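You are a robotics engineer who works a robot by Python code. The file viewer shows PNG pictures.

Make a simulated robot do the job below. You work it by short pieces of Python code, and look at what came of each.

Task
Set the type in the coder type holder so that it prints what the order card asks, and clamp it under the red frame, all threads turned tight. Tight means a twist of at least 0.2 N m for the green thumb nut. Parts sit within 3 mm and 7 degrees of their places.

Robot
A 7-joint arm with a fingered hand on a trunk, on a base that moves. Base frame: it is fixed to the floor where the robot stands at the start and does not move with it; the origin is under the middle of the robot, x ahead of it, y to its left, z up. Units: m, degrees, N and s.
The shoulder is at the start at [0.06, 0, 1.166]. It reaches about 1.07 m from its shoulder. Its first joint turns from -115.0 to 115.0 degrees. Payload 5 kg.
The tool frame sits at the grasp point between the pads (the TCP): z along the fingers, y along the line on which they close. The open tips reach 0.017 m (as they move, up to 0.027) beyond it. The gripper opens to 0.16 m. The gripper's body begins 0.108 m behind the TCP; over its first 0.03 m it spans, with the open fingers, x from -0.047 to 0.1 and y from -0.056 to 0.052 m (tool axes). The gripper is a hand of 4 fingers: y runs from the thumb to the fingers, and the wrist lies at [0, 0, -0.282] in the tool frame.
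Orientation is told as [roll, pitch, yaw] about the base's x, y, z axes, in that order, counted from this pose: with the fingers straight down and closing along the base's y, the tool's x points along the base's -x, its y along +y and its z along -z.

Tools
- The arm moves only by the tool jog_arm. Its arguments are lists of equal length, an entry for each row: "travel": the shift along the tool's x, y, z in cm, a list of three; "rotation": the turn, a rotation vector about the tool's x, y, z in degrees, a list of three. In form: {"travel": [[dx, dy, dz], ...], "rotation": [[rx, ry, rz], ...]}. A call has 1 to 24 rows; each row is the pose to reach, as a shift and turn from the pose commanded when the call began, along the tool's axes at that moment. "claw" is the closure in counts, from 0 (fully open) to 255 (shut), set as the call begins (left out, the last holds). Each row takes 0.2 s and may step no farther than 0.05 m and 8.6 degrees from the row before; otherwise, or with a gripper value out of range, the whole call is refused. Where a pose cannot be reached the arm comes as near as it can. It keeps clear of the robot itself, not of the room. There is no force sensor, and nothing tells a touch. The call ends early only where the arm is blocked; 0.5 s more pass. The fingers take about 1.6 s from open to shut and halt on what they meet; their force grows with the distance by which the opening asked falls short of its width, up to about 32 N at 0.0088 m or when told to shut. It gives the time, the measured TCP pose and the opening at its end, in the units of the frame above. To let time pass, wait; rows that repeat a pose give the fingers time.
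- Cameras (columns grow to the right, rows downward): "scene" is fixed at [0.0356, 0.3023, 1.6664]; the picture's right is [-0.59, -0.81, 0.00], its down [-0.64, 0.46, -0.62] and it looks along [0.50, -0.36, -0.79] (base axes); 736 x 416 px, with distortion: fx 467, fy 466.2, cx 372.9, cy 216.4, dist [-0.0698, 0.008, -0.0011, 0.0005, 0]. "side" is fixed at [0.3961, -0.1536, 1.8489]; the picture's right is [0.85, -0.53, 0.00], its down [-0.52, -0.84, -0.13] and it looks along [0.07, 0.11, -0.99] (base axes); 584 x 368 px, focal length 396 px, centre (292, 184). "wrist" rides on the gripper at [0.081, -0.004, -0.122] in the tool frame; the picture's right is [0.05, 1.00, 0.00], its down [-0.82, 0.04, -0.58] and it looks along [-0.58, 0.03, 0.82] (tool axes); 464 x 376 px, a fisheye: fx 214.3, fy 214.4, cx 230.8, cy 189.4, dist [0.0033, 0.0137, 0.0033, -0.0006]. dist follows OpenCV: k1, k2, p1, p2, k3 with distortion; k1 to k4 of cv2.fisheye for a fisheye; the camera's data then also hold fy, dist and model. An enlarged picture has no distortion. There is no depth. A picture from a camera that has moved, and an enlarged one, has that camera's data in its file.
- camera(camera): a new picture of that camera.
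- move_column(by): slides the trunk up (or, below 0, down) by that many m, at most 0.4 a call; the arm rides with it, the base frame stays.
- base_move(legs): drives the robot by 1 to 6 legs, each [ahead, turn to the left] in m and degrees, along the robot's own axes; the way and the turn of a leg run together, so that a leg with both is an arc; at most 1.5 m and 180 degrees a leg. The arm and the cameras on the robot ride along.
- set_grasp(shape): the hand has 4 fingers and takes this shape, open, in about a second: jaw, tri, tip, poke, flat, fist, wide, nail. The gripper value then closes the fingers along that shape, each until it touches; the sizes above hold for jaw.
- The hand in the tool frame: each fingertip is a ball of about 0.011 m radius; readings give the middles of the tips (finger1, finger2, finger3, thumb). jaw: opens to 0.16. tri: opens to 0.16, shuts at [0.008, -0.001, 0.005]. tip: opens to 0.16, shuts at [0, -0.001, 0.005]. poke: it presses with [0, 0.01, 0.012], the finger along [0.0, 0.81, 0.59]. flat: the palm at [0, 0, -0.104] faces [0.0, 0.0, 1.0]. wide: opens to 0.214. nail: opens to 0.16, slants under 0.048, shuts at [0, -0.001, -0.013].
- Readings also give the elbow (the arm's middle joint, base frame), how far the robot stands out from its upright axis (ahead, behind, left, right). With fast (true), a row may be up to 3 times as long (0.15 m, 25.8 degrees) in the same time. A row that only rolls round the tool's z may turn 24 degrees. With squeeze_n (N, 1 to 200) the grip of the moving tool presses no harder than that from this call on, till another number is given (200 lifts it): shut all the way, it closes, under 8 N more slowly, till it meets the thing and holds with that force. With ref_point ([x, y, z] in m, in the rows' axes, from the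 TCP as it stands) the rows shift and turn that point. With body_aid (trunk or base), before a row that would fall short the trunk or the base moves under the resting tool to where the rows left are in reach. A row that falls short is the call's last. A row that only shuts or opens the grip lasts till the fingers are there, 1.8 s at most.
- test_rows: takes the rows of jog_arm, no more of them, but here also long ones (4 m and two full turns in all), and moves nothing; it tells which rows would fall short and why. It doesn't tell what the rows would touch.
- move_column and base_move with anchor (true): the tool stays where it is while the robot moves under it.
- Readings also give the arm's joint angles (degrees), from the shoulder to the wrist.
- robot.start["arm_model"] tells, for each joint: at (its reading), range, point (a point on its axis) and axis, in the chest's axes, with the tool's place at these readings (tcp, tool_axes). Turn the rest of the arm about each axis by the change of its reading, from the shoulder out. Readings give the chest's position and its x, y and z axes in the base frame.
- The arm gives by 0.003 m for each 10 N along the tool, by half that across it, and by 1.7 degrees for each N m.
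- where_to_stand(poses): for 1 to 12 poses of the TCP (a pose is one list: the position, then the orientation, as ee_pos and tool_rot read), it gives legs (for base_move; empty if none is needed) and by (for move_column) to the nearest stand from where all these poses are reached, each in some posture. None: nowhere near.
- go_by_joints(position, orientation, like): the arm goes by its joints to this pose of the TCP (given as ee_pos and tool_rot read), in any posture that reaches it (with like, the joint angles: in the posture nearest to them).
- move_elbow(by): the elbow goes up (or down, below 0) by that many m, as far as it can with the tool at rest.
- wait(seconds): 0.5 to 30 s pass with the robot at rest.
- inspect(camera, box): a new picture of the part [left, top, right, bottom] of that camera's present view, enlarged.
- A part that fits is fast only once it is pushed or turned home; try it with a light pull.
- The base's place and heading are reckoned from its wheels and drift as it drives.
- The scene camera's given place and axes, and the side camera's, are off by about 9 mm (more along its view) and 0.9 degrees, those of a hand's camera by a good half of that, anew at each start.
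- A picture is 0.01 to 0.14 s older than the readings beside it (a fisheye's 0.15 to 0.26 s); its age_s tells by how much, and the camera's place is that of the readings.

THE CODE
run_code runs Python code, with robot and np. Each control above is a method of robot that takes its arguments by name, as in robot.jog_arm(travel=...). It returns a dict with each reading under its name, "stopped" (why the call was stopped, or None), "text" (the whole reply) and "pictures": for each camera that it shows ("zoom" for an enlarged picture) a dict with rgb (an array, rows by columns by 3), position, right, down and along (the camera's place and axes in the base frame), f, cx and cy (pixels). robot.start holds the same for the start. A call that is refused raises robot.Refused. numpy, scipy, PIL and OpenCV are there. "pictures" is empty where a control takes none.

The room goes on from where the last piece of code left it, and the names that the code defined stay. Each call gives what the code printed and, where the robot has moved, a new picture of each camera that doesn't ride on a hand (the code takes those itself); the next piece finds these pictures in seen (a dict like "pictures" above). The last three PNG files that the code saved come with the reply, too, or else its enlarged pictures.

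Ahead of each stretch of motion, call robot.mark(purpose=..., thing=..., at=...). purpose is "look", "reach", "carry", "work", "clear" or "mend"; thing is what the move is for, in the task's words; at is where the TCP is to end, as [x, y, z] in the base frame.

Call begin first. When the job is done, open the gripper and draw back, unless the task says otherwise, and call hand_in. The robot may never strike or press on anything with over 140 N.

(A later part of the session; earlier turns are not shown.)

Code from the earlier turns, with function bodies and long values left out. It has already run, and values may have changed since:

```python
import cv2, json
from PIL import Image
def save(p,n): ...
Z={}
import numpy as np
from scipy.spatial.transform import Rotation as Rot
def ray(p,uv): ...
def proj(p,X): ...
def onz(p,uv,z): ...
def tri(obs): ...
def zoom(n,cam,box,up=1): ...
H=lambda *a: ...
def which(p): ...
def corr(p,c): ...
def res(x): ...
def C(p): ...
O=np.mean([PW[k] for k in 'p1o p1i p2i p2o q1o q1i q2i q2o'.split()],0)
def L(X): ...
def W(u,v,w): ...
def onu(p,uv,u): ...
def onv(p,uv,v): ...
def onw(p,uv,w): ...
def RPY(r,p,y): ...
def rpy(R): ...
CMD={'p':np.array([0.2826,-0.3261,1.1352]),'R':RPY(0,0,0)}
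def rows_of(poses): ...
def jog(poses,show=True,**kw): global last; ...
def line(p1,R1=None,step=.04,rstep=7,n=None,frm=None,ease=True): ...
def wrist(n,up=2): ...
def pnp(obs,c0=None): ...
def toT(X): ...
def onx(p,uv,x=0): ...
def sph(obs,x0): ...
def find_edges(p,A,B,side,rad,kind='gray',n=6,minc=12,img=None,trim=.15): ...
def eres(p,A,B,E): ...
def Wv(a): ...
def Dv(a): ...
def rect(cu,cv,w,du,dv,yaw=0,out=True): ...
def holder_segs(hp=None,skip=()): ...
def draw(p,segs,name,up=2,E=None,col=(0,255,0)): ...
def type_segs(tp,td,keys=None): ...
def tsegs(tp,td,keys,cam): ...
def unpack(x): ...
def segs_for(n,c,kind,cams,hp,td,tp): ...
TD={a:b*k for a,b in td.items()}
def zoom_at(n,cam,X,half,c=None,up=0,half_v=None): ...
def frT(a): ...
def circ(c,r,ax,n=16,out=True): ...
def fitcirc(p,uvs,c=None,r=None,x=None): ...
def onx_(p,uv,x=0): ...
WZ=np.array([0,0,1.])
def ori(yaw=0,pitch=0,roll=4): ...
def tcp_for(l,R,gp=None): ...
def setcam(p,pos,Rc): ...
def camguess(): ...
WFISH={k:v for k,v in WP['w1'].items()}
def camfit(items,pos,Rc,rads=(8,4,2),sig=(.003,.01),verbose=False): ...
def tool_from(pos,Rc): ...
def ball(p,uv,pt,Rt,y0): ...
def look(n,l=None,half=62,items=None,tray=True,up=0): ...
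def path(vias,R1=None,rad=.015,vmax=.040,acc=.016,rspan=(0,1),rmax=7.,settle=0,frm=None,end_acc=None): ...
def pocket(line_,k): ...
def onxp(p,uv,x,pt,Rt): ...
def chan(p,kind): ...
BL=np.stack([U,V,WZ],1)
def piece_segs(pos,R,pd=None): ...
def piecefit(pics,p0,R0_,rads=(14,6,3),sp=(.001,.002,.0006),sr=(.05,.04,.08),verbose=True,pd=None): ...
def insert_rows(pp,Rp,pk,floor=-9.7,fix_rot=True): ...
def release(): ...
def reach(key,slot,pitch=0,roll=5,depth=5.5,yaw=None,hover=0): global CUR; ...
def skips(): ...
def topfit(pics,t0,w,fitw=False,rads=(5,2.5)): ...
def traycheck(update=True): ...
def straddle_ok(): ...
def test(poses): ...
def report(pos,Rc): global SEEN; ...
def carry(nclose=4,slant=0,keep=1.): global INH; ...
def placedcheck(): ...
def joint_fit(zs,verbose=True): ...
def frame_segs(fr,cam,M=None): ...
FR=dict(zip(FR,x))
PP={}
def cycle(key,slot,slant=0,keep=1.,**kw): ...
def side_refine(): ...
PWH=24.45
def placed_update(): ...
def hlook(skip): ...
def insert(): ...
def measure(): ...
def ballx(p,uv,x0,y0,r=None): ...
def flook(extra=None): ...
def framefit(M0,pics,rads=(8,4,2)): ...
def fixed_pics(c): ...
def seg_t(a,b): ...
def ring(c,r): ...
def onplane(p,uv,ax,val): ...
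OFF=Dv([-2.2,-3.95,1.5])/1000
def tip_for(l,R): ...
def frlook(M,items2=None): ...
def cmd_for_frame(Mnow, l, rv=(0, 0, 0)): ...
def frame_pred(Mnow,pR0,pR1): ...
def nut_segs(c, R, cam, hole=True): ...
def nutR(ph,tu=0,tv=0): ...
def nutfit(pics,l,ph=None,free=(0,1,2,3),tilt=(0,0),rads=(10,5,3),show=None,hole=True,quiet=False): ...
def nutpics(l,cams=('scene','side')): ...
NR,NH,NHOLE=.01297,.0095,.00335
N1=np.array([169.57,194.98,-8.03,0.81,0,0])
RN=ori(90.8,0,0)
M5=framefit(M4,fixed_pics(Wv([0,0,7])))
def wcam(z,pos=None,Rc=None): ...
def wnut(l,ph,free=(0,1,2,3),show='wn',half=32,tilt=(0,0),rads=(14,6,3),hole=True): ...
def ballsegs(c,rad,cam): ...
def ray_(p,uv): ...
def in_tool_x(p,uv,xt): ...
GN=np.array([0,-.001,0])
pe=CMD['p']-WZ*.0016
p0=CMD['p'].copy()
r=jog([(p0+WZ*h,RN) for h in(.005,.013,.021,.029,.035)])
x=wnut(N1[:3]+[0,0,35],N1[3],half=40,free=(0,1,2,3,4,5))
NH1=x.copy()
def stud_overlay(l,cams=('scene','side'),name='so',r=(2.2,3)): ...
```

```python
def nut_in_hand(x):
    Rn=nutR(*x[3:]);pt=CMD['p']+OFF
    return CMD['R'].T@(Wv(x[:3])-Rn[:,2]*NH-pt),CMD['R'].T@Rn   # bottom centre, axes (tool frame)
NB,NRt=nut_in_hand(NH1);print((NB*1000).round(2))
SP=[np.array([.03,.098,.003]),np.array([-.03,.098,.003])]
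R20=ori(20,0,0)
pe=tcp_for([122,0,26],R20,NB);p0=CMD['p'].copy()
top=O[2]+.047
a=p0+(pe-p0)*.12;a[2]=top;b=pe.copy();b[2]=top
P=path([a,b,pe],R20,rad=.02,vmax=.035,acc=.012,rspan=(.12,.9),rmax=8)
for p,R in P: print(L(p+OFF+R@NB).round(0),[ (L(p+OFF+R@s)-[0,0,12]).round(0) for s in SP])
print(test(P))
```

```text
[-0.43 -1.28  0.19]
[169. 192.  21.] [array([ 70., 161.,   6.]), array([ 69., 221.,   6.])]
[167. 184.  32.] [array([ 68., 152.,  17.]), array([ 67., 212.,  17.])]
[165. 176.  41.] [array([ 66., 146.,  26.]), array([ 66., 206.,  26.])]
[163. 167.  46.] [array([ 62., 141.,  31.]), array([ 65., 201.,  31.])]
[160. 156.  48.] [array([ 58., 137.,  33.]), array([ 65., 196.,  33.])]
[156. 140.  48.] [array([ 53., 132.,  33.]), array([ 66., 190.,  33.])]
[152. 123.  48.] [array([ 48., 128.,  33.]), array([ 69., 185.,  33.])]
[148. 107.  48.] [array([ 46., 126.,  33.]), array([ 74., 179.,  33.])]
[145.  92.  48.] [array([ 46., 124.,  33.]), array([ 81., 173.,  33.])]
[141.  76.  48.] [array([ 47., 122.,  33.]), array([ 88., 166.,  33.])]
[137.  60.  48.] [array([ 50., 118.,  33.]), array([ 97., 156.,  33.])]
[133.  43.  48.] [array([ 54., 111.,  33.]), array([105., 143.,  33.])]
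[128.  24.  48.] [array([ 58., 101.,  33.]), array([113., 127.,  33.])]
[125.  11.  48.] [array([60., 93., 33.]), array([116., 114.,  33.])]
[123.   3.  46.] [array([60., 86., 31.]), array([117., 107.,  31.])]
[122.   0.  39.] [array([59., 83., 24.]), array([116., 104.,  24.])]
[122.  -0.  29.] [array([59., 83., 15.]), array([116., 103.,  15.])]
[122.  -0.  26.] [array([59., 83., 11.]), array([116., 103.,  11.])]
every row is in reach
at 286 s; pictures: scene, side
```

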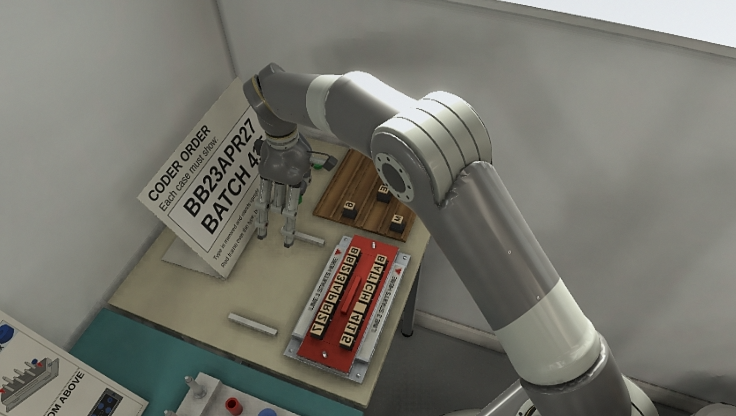

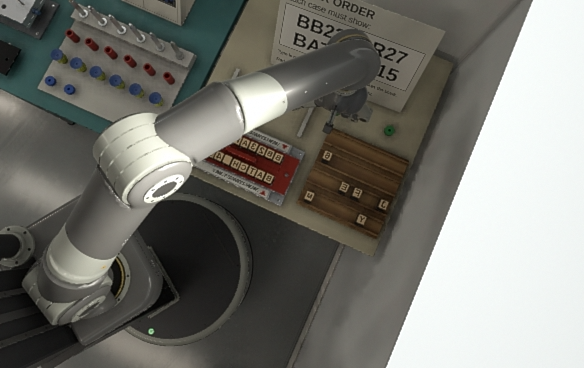

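```python
top=O[2]+.040
a=p0+(pe-p0)*.12;a[2]=top;b=pe+(p0-pe)*.04;b[2]=top
P=path([a,b,pe],R20,rad=.02,vmax=.035,acc=.012,rspan=(.1,.92),rmax=8)
r=jog(P);print(r['fingertips'])
print(list(PP.keys()) if hasattr(PP,'keys') else PP)
w=wrist('w_n1')
x=wnut([122,0,35.5],N1[3]-70.8,half=40,free=(0,1,2,3,4,5))
z=zoom('w_n2','wrist',[130,60,330,240],up=2)
```

```text
t 289.2 stop None L [123.3   5.   26.4] err [-0.1  0.   1.7] rot [-0.3  0.1 -0.1] w 0.02 j [-19.1, 20.2, -23.8, 114.1, -4.4, 56.1, -79.1]
[[0.0298, 0.1007, 0.0019], [0.0001, 0.0189, -0.0118], [-0.0298, 0.1007, 0.0014], [-0.0002, -0.0253, -0.0142]]
[(2, 0), (2, 1), (2, 2), (2, 3), (2, 4), (1, 0), (2, 5), (2, 6), (2, 7), (2, 8), (1, 1), (1, 2), (1, 3), (1, 4), (1, 5), (1, 6), (1, 7), (1, 8)]
nut [121.37  -0.64  36.51 -70.12   1.44   0.53] phase 1.9 inl 55 / 57 med 0.2
at 289 s; pictures: scene, side, w_n1.png, wn.png, w_n2.png
```

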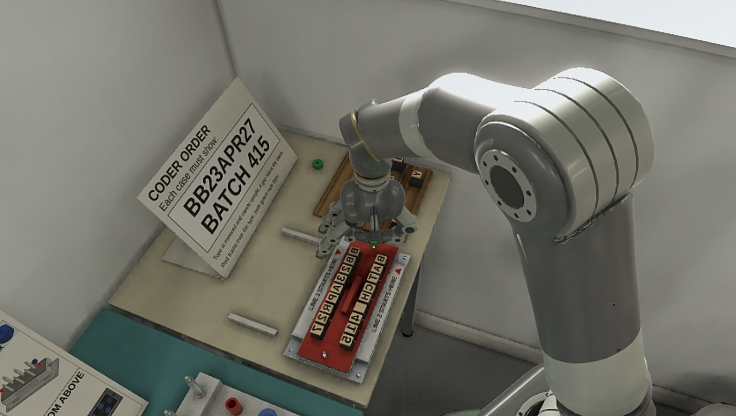

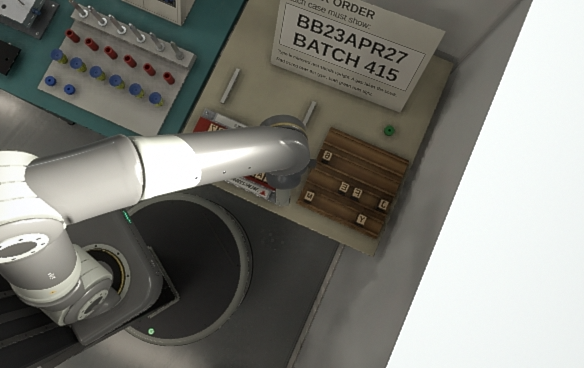

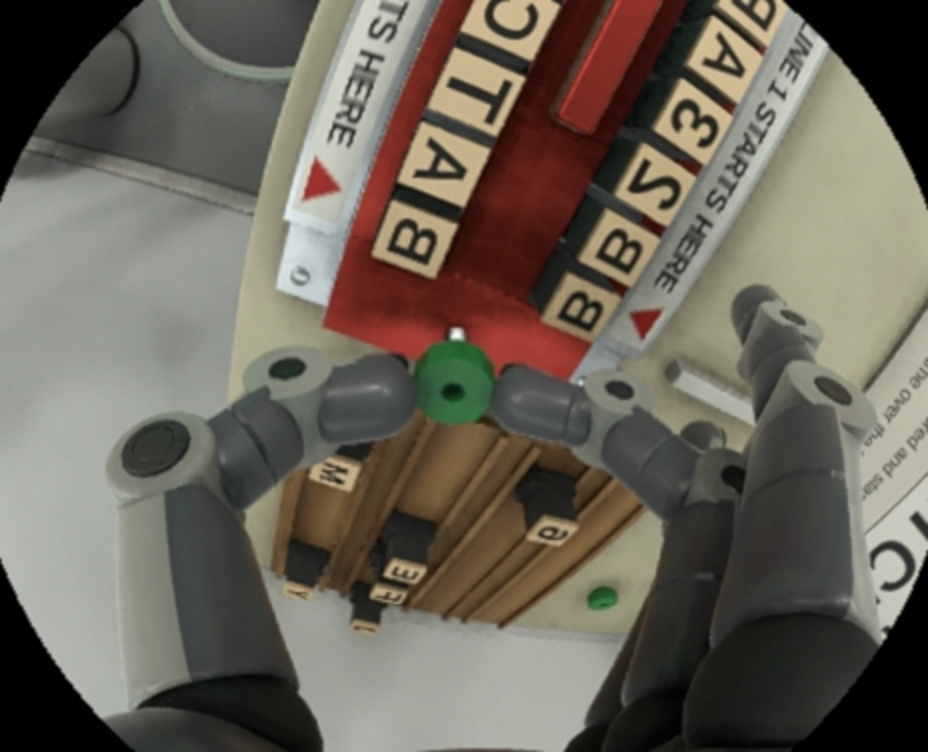

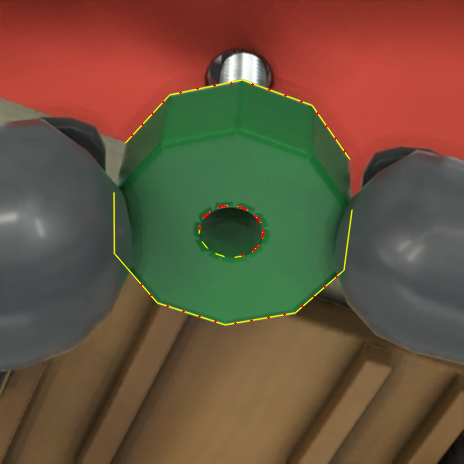

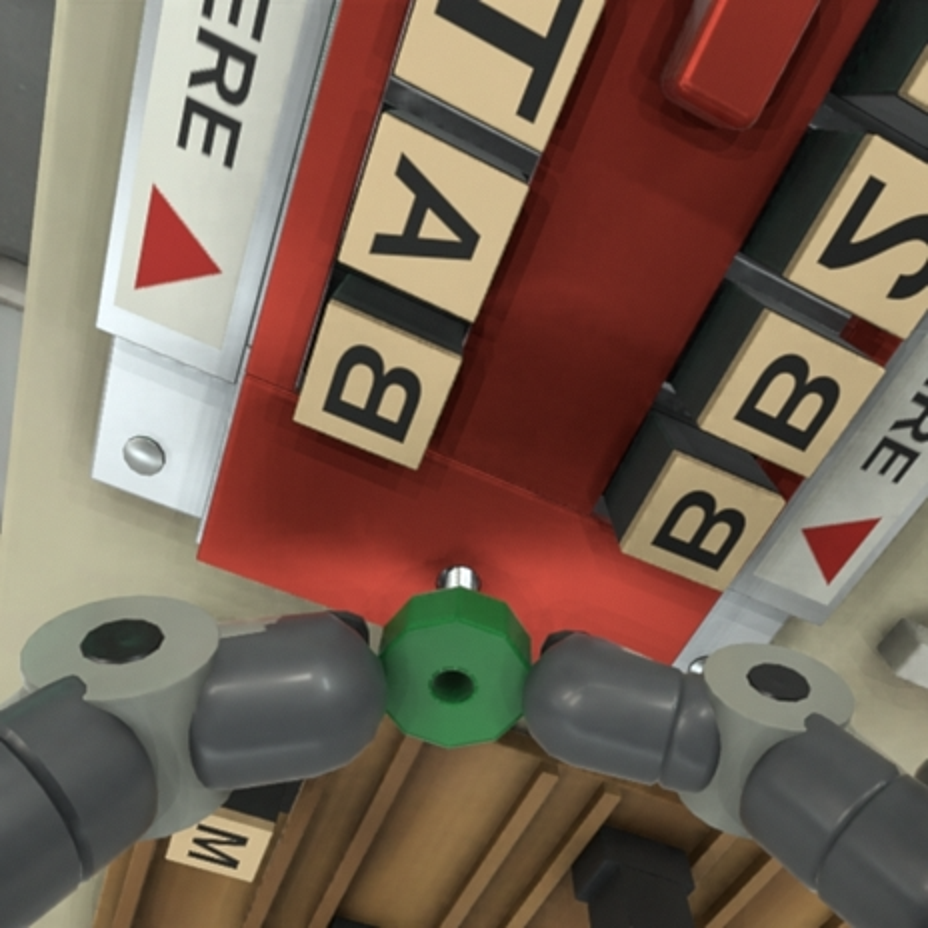

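```python
MF=M5
def wpose(su,verbose=True):
    pos,Rc=camguess();wg=setcam(WFISH,pos,Rc)
    zs=[zoom_at('c1','wrist',Wv([su*95,0,20]),80,wg),zoom_at('c2','wrist',Wv([su*75,0,20]),130,wg)]
    keys=[k for k in PP if (k[1]<=3 if su>0 else k[1]>=5)]
    items=[(q,lambda c:tsegs(PP,dict(TD,w=PWH),keys,c),'beige') for q in zs]+[(q,lambda c:frame_segs(FR,c,MF),'red') for q in zs]
    pos,Rc=camfit(items,pos,Rc,rads=(8,4,2),verbose=verbose)
    if verbose: report(pos,Rc)
    return pos,Rc
def nutlook(su,l,ph,free=(0,1,2,3,4,5),scene=True,show='nl',pose=None,half=40,hole=True,rads=(14,6,3)):
    pos,Rc=pose or wpose(su);z=zoom_at('wnz','wrist',Wv(np.array(l)-[0,0,4]),half,c=setcam(WFISH,pos,Rc))
    pics=[(setcam(z,pos,Rc),z)]+(nutpics(l,('scene',)) if scene else [])
    x=nutfit(pics,l,ph,free=free,show=show,rads=rads,hole=hole)
    print('bottom',L(Wv(x[:3])-nutR(*x[3:])[:,2]*NH).round(2));return x
ps=wpose(1)
x=nutlook(1,[122,0,35.5],-70,pose=ps)
x2=nutlook(1,[122,0,35.5],-70,pose=ps,scene=False,show=None,free=(0,1,3,4,5))
```

```text
camfit n 424 inl 305 med 0.32
pinch at [122.12   1.01  23.87] seen-cmd [-1.27 -3.9   4.39] rot [0.23 0.26 0.04]
nut [124.63  -0.12  33.18 -70.64  -0.18   1.09] phase 1.4 inl 19 / 24 med 0.17
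bottom [124.45  -0.15  23.68]
nut [124.7    0.34  35.5  -70.51  -0.47   7.22] phase 1.5 inl 30 / 40 med 0.4
bottom [123.51   0.26  26.08]
at 289 s; pictures: nl.png
```

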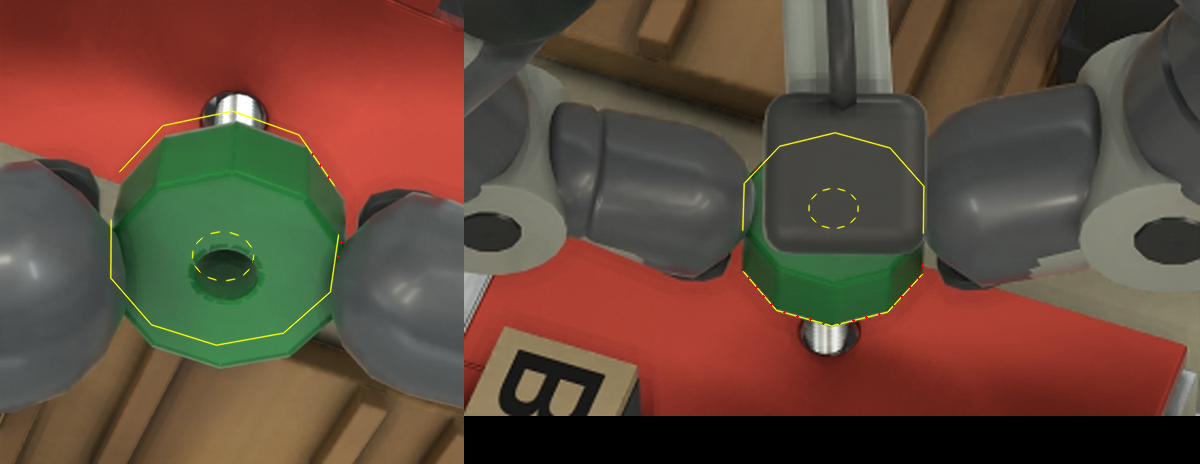

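```python
pos,Rc=ps
keys=[k for k in PP if k[1]<=3]
z=Z['c2'];q=setcam(z,pos,Rc)
A,_,_=circ(Wv([122,0,6]),.003,WZ,n=24)
draw(q,[tsegs(PP,dict(TD,w=PWH),keys,pos)[:2],frame_segs(FR,pos,MF)[:2],(A,np.roll(A,-1,0))],'cf',up=2)
pt,Rt=tool_from(pos,Rc);l0=L(pt+Rt@(NB+NRt[:,2]*NH));print(l0)
x2=nutlook(1,l0,-70,pose=ps,scene=False,show='nl0',free=(0,1,3,4,5))
x=nutlook(1,x2[:3],x2[3],pose=ps)
```

```text
[122.986   -0.2664  38.3733]
nut [123.09  -0.29  38.37 -70.26   1.94  -0.23] phase 1.7 inl 42 / 64 med 0.29
bottom [123.13   0.03  28.88]
nut [122.32  -0.63  39.47 -70.05   1.74   0.73] phase 1.9 inl 59 / 64 med 0.16
bottom [122.2   -0.34  29.98]
at 289 s; pictures: cf.png, nl0.png, nl.png
```

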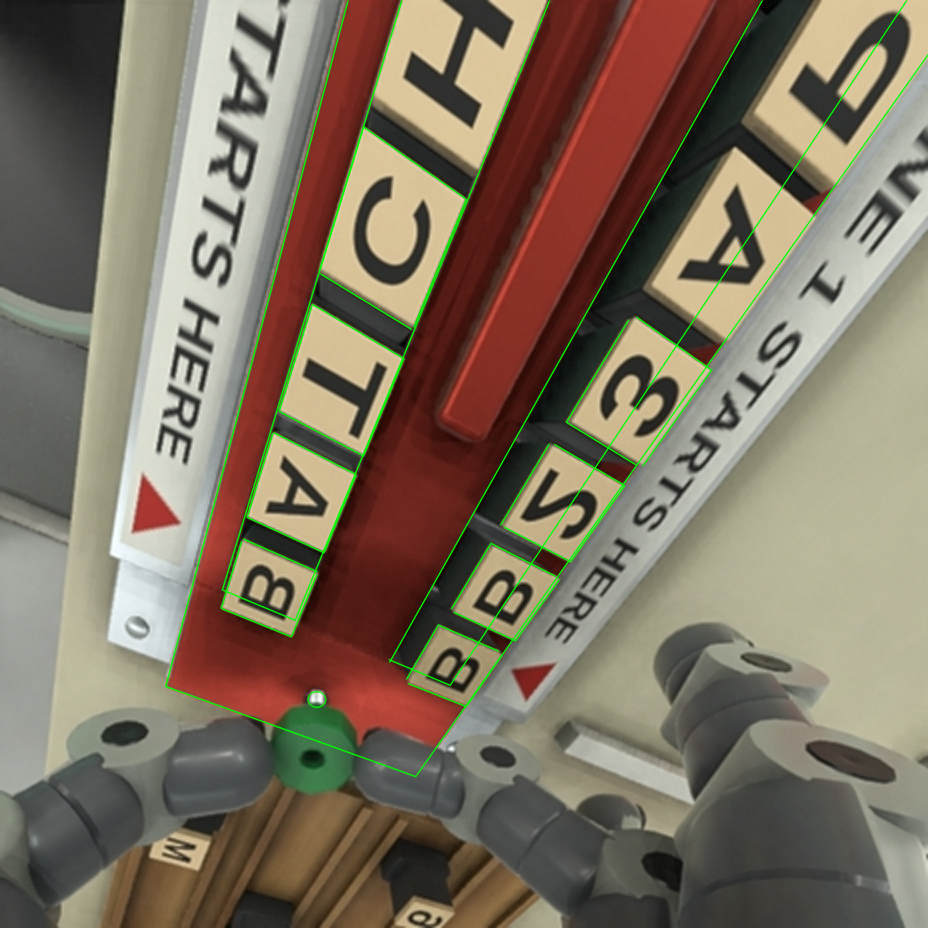

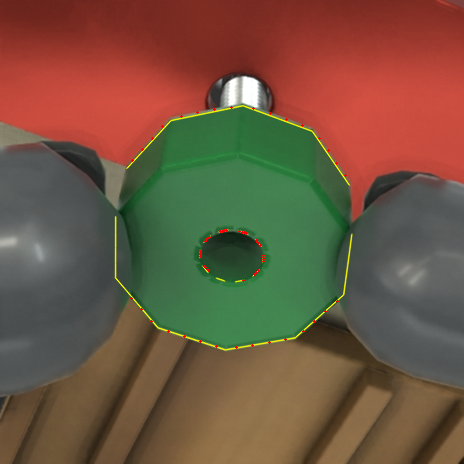

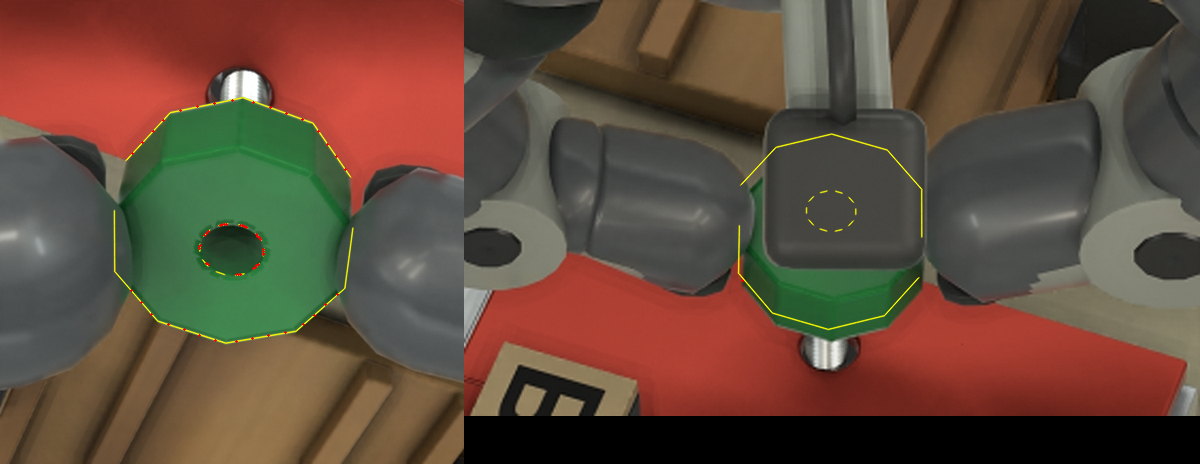

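```python
r=robot.wait(seconds=.5)
ps=wpose(1)
def nut_guess(ps):
    pt,Rt=tool_from(*ps);Rn=BL.T@Rt@NRt
    return L(pt+Rt@(NB+NRt[:,2]*NH)),np.degrees(np.arctan2(Rn[1,0],Rn[0,0]))
l0,ph0=nut_guess(ps);print(l0,ph0)
x2=nutlook(1,l0,ph0,pose=ps,scene=False,show=None)
x=nutlook(1,x2[:3],x2[3],pose=ps)
```

```text
camfit n 411 inl 297 med 0.32
pinch at [121.5    0.21  22.1 ] seen-cmd [-1.89 -4.7   2.61] rot [0.25 0.2  0.12]
[122.3498  -1.0694  36.5995] -69.98379051083491
nut [121.63  -1.42  37.8  -70.01   1.73   0.65] phase 2.0 inl 59 / 66 med 0.18
bottom [121.52  -1.13  28.3 ]
nut [121.68  -1.43  37.73 -69.99   1.83   0.77] phase 2.0 inl 67 / 76 med 0.22
bottom [121.55  -1.13  28.24]
at 290 s; pictures: scene, side, nl.png
```

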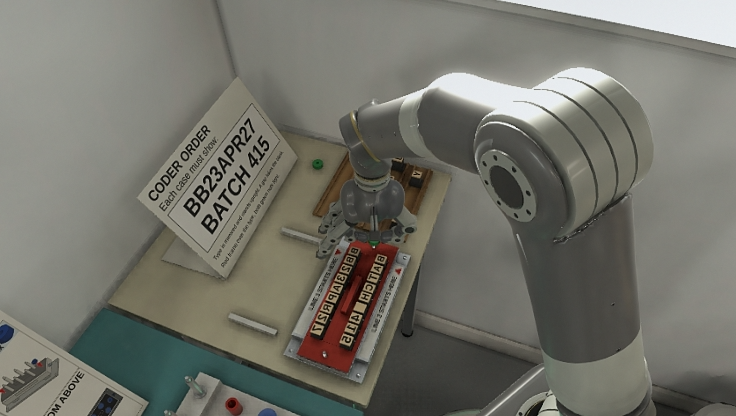

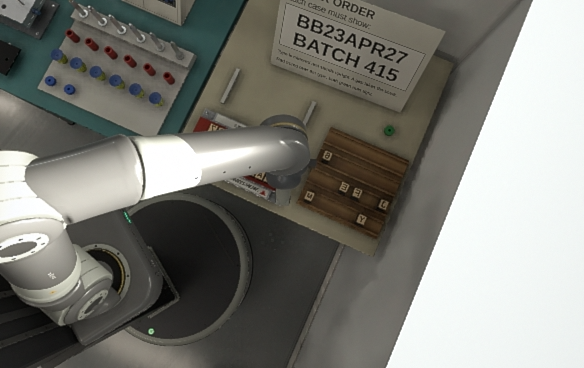

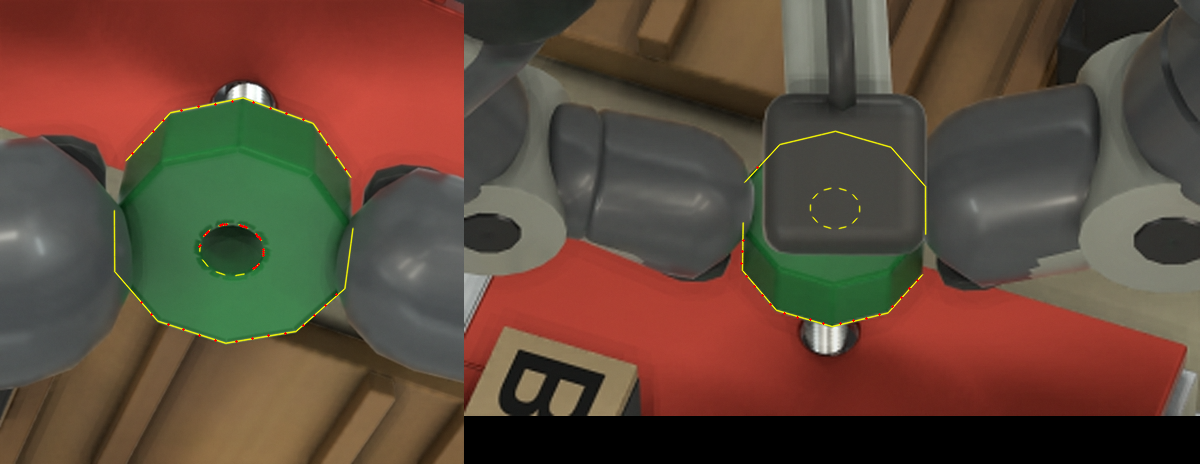

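```python
def move_nut(bottom_now,bottom_to,rv=(0,0,0),R0=None):
    # commanded pose which turns the nut by rv (deg, L axes) about its bottom centre and brings that to bottom_to
    Rd=Rot.from_rotvec(BL@np.radians(rv)).as_matrix()
    return Wv(bottom_to)+Rd@(CMD['p']-Wv(bottom_now))+(Rd-np.eye(3))@OFF, Rd@CMD['R']
NRt=tool_from(*ps)[1].T@nutR(x[3],1.6,.6)
pe,Re=move_nut([122.05,-.9,27.4],[122,0,21],(-1.6,-.6,0))
r=jog(line(pe,Re,n=4)+[(pe,Re)])
ps=wpose(1);l0,ph0=nut_guess(ps);print(l0.round(2),ph0)
x=nutlook(1,l0,ph0,pose=ps)
```

```text
t 290.8 stop None L [123.5   4.6  18.7] err [ 0.2 -1.2  0.5] rot [-0.2  0.1  0. ] w 0.02 j [-19.8, 21.6, -23.9, 113.5, -5.4, 56.2, -77.9]
camfit n 387 inl 269 med 0.34
pinch at [121.88   0.42  16.4 ] seen-cmd [-1.53 -5.21  3.37] rot [0.63 0.11 0.04]
[122.63  -0.52  30.94] -70.07103323584394
nut [121.88  -0.89  32.03 -70.13   0.5   -0.08] phase 1.9 inl 54 / 54 med 0.15
bottom [121.89  -0.81  22.53]
at 291 s; pictures: scene, side, nl.png
```

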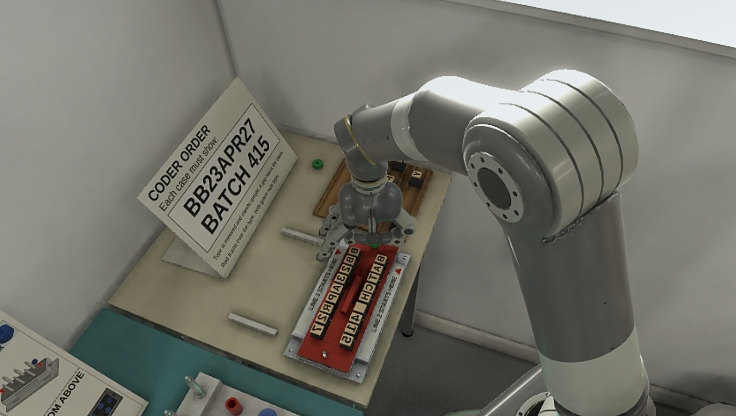

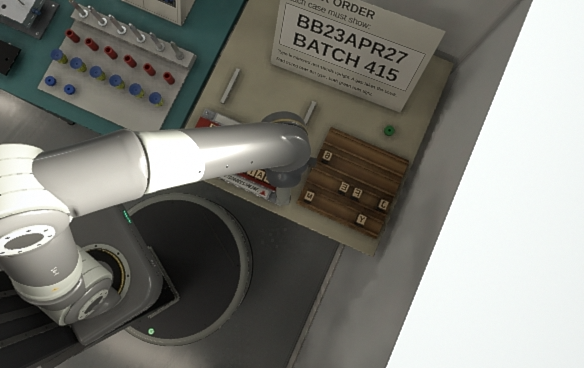

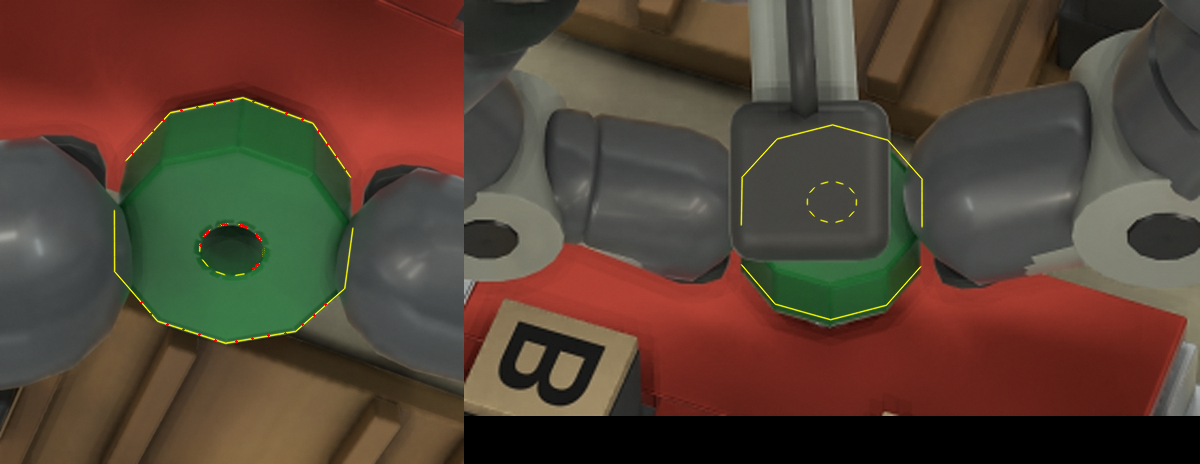

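```python
def settle_look(su,free=(0,1,2,3,4,5),show='nl',scene=True,wait=True):
    global ps,l0,ph0
    if wait:
        r=robot.wait(seconds=.5);print(r['clock'],r['fingertips'],L(r['ee_pos']).round(1),(np.array(r['tool_rot'])-rpy(CMD['R'])).round(1))
    ps=wpose(su);l0,ph0=nut_guess(ps);print('by hand',l0.round(2),round(ph0,1))
    return nutlook(su,l0,ph0,pose=ps,free=free,show=show,scene=scene)
x=settle_look(1)
```

```text
291.3 [[0.0298, 0.1007, 0.0019], [0.0001, 0.0189, -0.0118], [-0.0298, 0.1007, 0.0014], [-0.0002, -0.0253, -0.0142]] [123.5   4.6  18.9] [-0.2  0.1  0. ]
camfit n 381 inl 261 med 0.33
pinch at [121.86   0.35  15.19] seen-cmd [-1.54 -5.28  2.15] rot [0.39 0.04 0.04]
by hand [122.6   -0.53  29.72] -70.1
nut [121.85  -0.9   30.8  -70.12   0.38  -0.24] phase 1.9 inl 59 / 74 med 0.18
bottom [121.89  -0.84  21.3 ]
at 291 s; pictures: scene, side, nl.png
```

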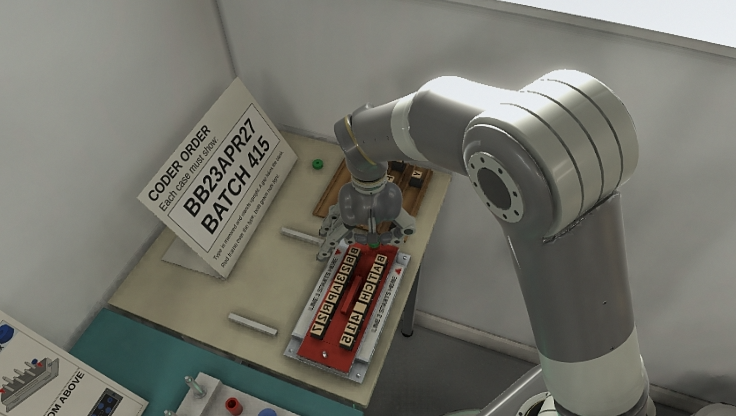

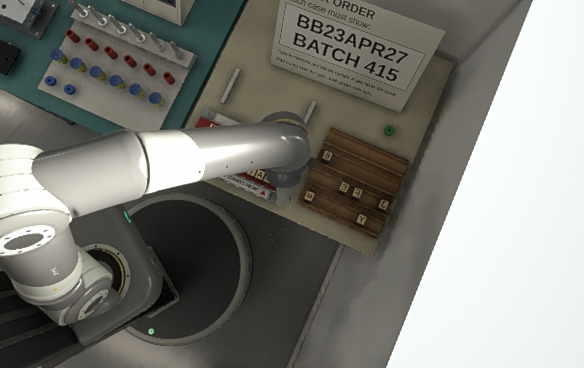

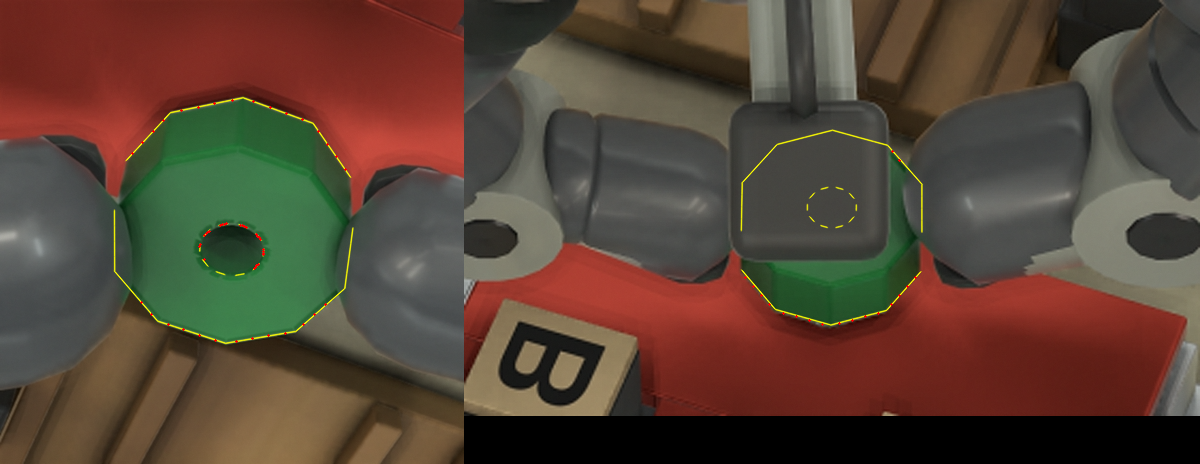

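```python
p0=CMD['p'].copy();Re=CMD['R']
d=lambda l: BL@np.array(l,float)/1000
r=jog([(p0+d([-.3,.7,-.3]),Re),(p0+d([-.3,.7,-1.2]),Re),(p0+d([-.3,.7,-2.2]),Re),(p0+d([-.3,.7,-3]),Re)])
x=settle_look(1)
```

```text
t 292.3 stop None L [122.8   7.   17.2] err [-0.2  0.4  2. ] rot [-0.1  0.1  0. ] w 0.02 j [-19.8, 21.9, -23.8, 113.5, -5.2, 55.9, -77.7]
292.8 [[0.0298, 0.1007, 0.0019], [0.0001, 0.0189, -0.0118], [-0.0298, 0.1007, 0.0014], [-0.0002, -0.0253, -0.0142]] [122.7   7.   17.2] [-0.1  0.1  0. ]
camfit n 361 inl 269 med 0.31
pinch at [121.5    1.71  12.63] seen-cmd [-1.61 -4.62  2.6 ] rot [0.24 0.16 0.07]
by hand [122.27   0.87  27.17] -70.0
nut [121.52   0.45  28.24 -70.13  -0.04   0.53] phase 1.9 inl 64 / 78 med 0.16
bottom [121.44   0.45  18.74]
at 293 s; pictures: scene, side, nl.png
```

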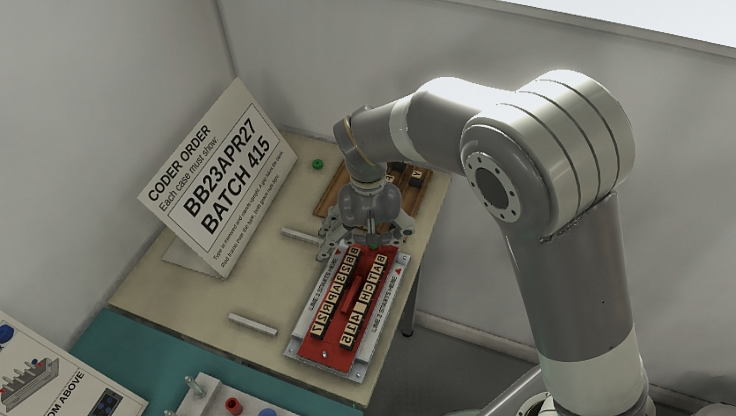

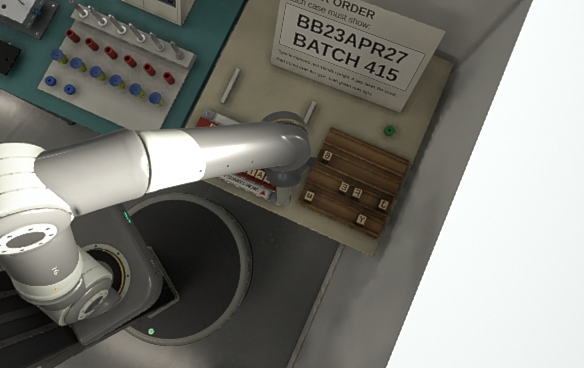

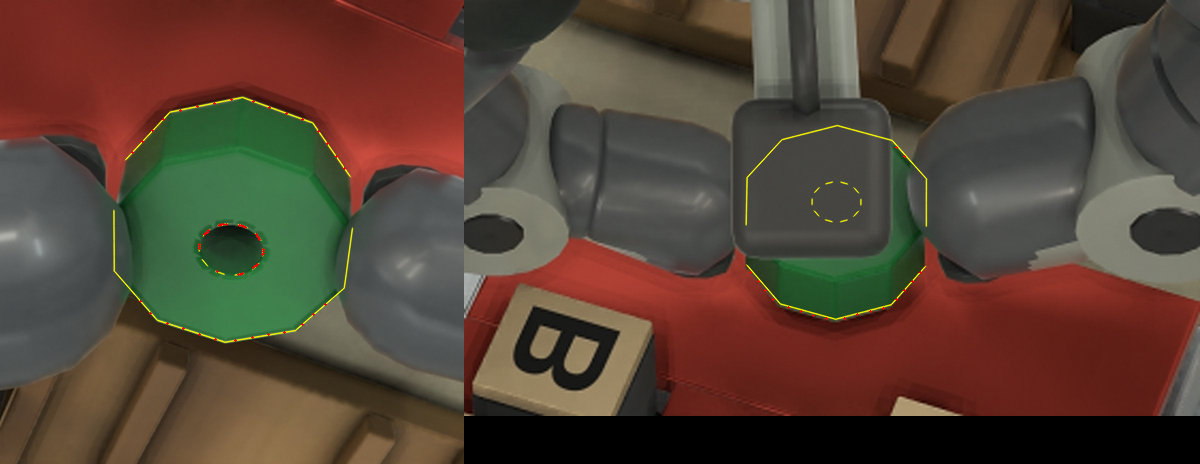

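```python
p0=CMD['p'].copy()
r=jog([(p0+d([0,-.3,-1]),Re),(p0+d([0,-.4,-2]),Re),(p0+d([0,-.4,-3]),Re)])
x=settle_look(1)
```

```text
t 293.9 stop None L [123.4   5.3  14.7] err [ 0.4 -0.8  2.5] rot [-0.1  0.1  0. ] w 0.0195 j [-19.6, 22.2, -23.7, 113.6, -4.9, 55.4, -77.7]
294.4 [[0.0298, 0.1007, 0.0019], [0.0001, 0.0189, -0.0118], [-0.0298, 0.1007, 0.0014], [-0.0002, -0.0253, -0.0142]] [123.3   5.2  14.6] [-0.1  0.1  0. ]
camfit n 366 inl 270 med 0.32
pinch at [121.57   1.26   9.57] seen-cmd [-1.53 -4.67  2.54] rot [ 0.43 -0.02  0.06]
by hand [122.29   0.37  24.11] -70.1
nut [121.67  -0.16  24.59 -70.29   0.05  -0.17] phase 1.7 inl 65 / 81 med 0.22
bottom [121.7   -0.15  15.09]
at 294 s; pictures: scene, side, nl.png
```

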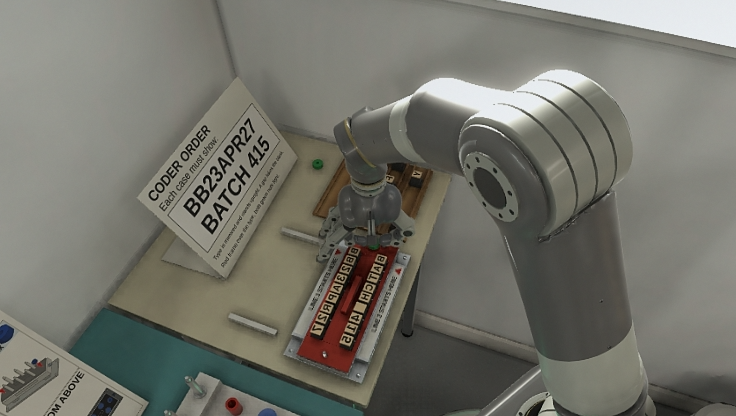

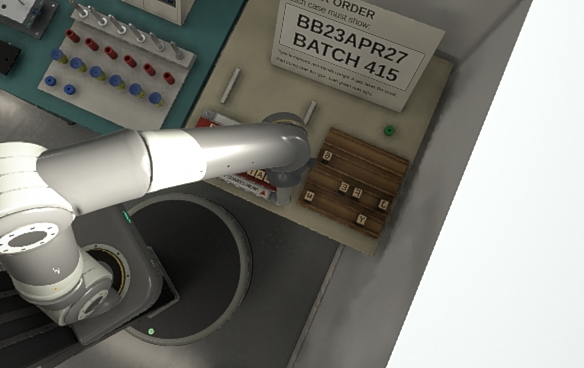

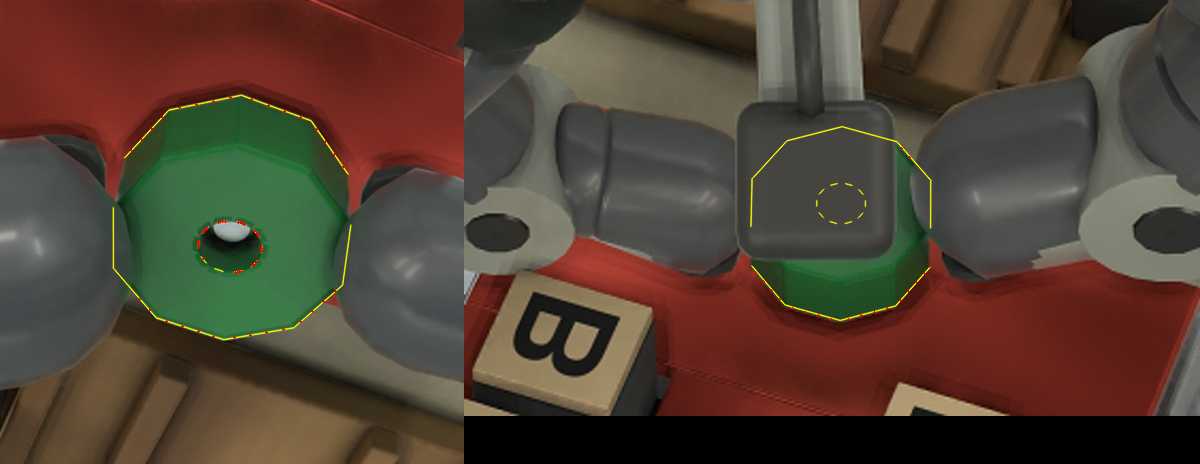

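```python
pe,Re=move_nut([122,0,15],[122,0,12],(0,0,-12))
r=jog(line(pe,Re,n=4,ease=False))
x=settle_look(1)
z=zoom('w_n2','wrist',[130,90,330,240],up=2)
```

```text
t 295.4 stop None L [124.1   5.2  11.9] err [ 0.6 -1.2  2.7] rot [ 0.   0.  -0.2] w 0.0203 j [-23.0, 23.2, -27.9, 113.4, -2.3, 55.9, -68.2]
295.9 [[0.0298, 0.1007, 0.0019], [0.0001, 0.0189, -0.0118], [-0.0298, 0.1007, 0.0014], [-0.0002, -0.0253, -0.0142]] [124.1   5.2  11.9] [-0.2  0.  -0.3]
camfit n 371 inl 272 med 0.23
pinch at [122.01   1.16   8.11] seen-cmd [-1.53 -4.95  4.07] rot [-0.02 -0.08 -0.2 ]
by hand [122.53   0.26  22.65] -82.3
nut [121.8    0.01  24.46 -79.78  -0.52  -0.26] phase 28.2 inl 67 / 139 med 0.73
bottom [121.84  -0.08  14.96]
at 296 s; pictures: scene, side, nl.png, w_n2.png
```

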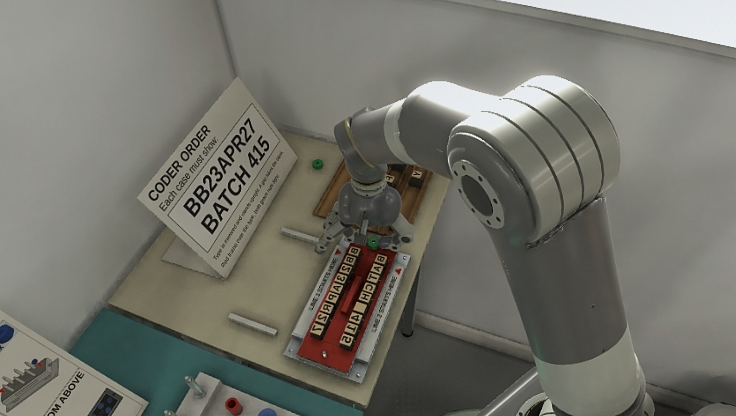

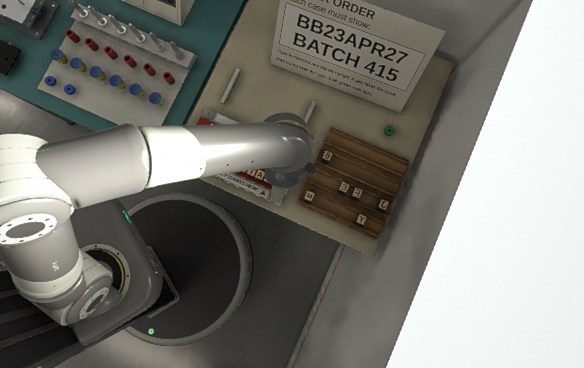

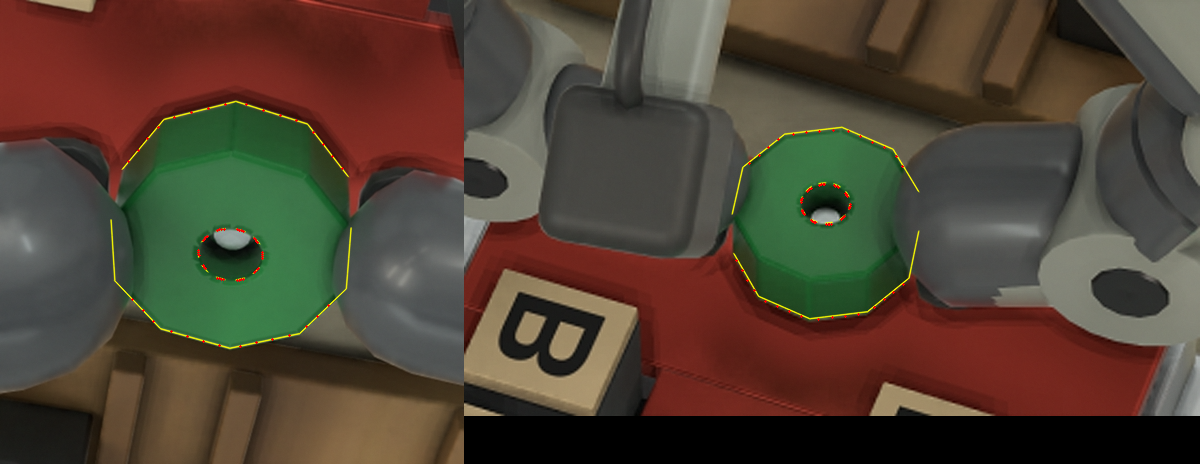

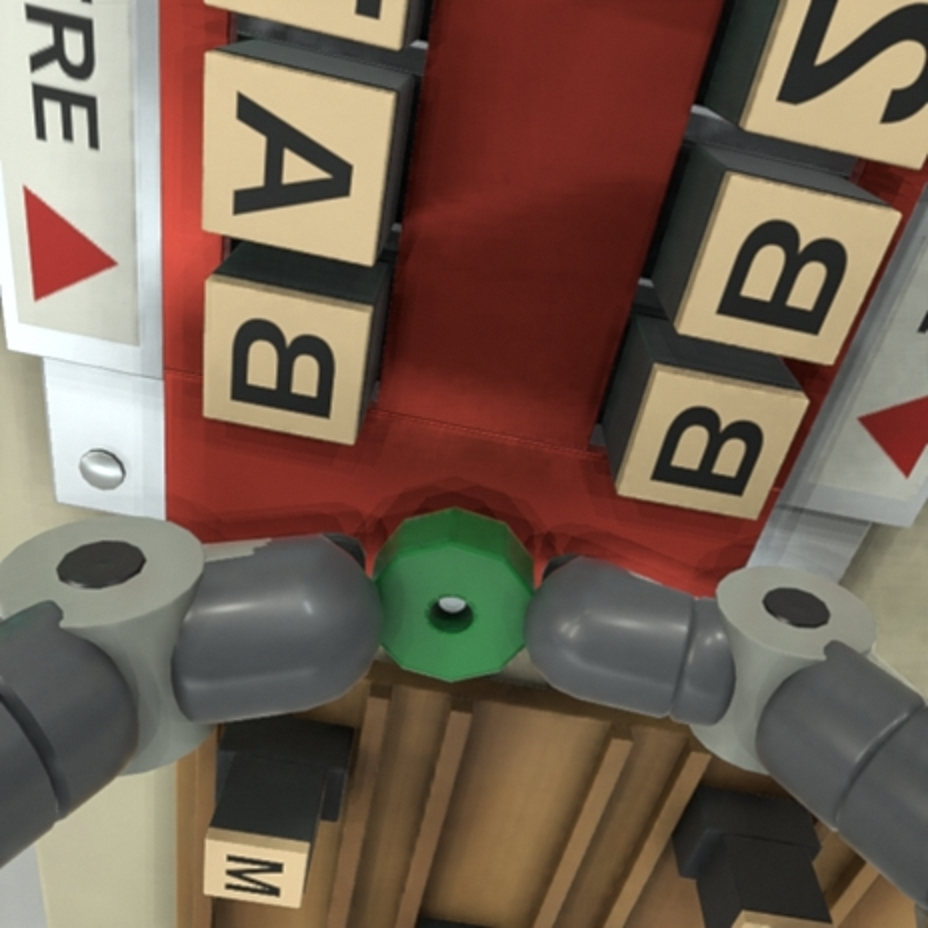

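```python
robot.mark(purpose='work',thing='green thumb nut',at=list(CMD['p'].round(4)))
pe,Re=move_nut([122,0,13.5],[122,0,13.8],(0,0,-15))
r=jog(line(pe,Re,n=3,ease=False))
x=settle_look(1,show='nl')
R0n=ori(0,0,0)
up=tcp_for([122,0,58],R0n,np.zeros(3))
robot.mark(purpose='clear',thing='green thumb nut',at=list(up.round(4)))
p0=CMD['p'].copy()
P=[(p0,Re)]*2+path([p0+WZ*.015,up],R0n,rad=.01,vmax=.02,acc=.008,rspan=(.3,1))
r=jog(P,claw=196);print(r['fingertips'])
r=robot.set_grasp(shape='poke');print(r['clock'],r['fingertips'],r['gripper_width'])
w=wrist('w_n1')
a=zoom_at('s_n1','scene',Wv([122,0,50]),45,up=2,half_v=34)
```

```text
t 296.9 stop None L [124.6   5.2  12.1] err [ 0.5 -1.3  2.6] rot [-0.2 -0.1  0. ] w 0.0204 j [-25.0, 23.9, -30.7, 113.0, -0.5, 56.9, -55.6]
297.4 [[0.0298, 0.1007, 0.0019], [0.0001, 0.0189, -0.0118], [-0.0298, 0.1007, 0.0014], [-0.0002, -0.0253, -0.0142]] [124.6   5.2  12.1] [-0.2 -0.1  0. ]
camfit n 374 inl 280 med 0.27
pinch at [122.33   1.09   8.26] seen-cmd [-1.79 -5.12  3.93] rot [ 0.12 -0.2   0.11]
by hand [122.58   0.03  22.8 ] -97.0
nut [121.72  -0.02  24.29 -93.76  -0.14  -1.55] phase 14.2 inl 72 / 135 med 0.51
bottom [121.98  -0.05  14.79]
t 300.1 stop None L [124.7   4.7  56.4] err [ 0.5  0.7 -0.1] rot [-0.2  0.1 -0.2] w 0.0368 j [-24.6, 18.1, -30.3, 112.7, -5.1, 61.1, -61.5]
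[[0.0298, 0.1249, -0.0151], [0.0001, 0.0295, -0.0119], [-0.0295, 0.1239, -0.015], [-0.0002, -0.0313, -0.0145]]
301.7 [[0.0305, 0.0131, -0.038], [0.0006, 0.0152, -0.0326], [-0.0302, 0.0129, -0.038], [0.0002, 0.0052, 0.0027]] 0.0
at 302 s; pictures: scene, side, nl.png, w_n1.png, s_n1.png
```

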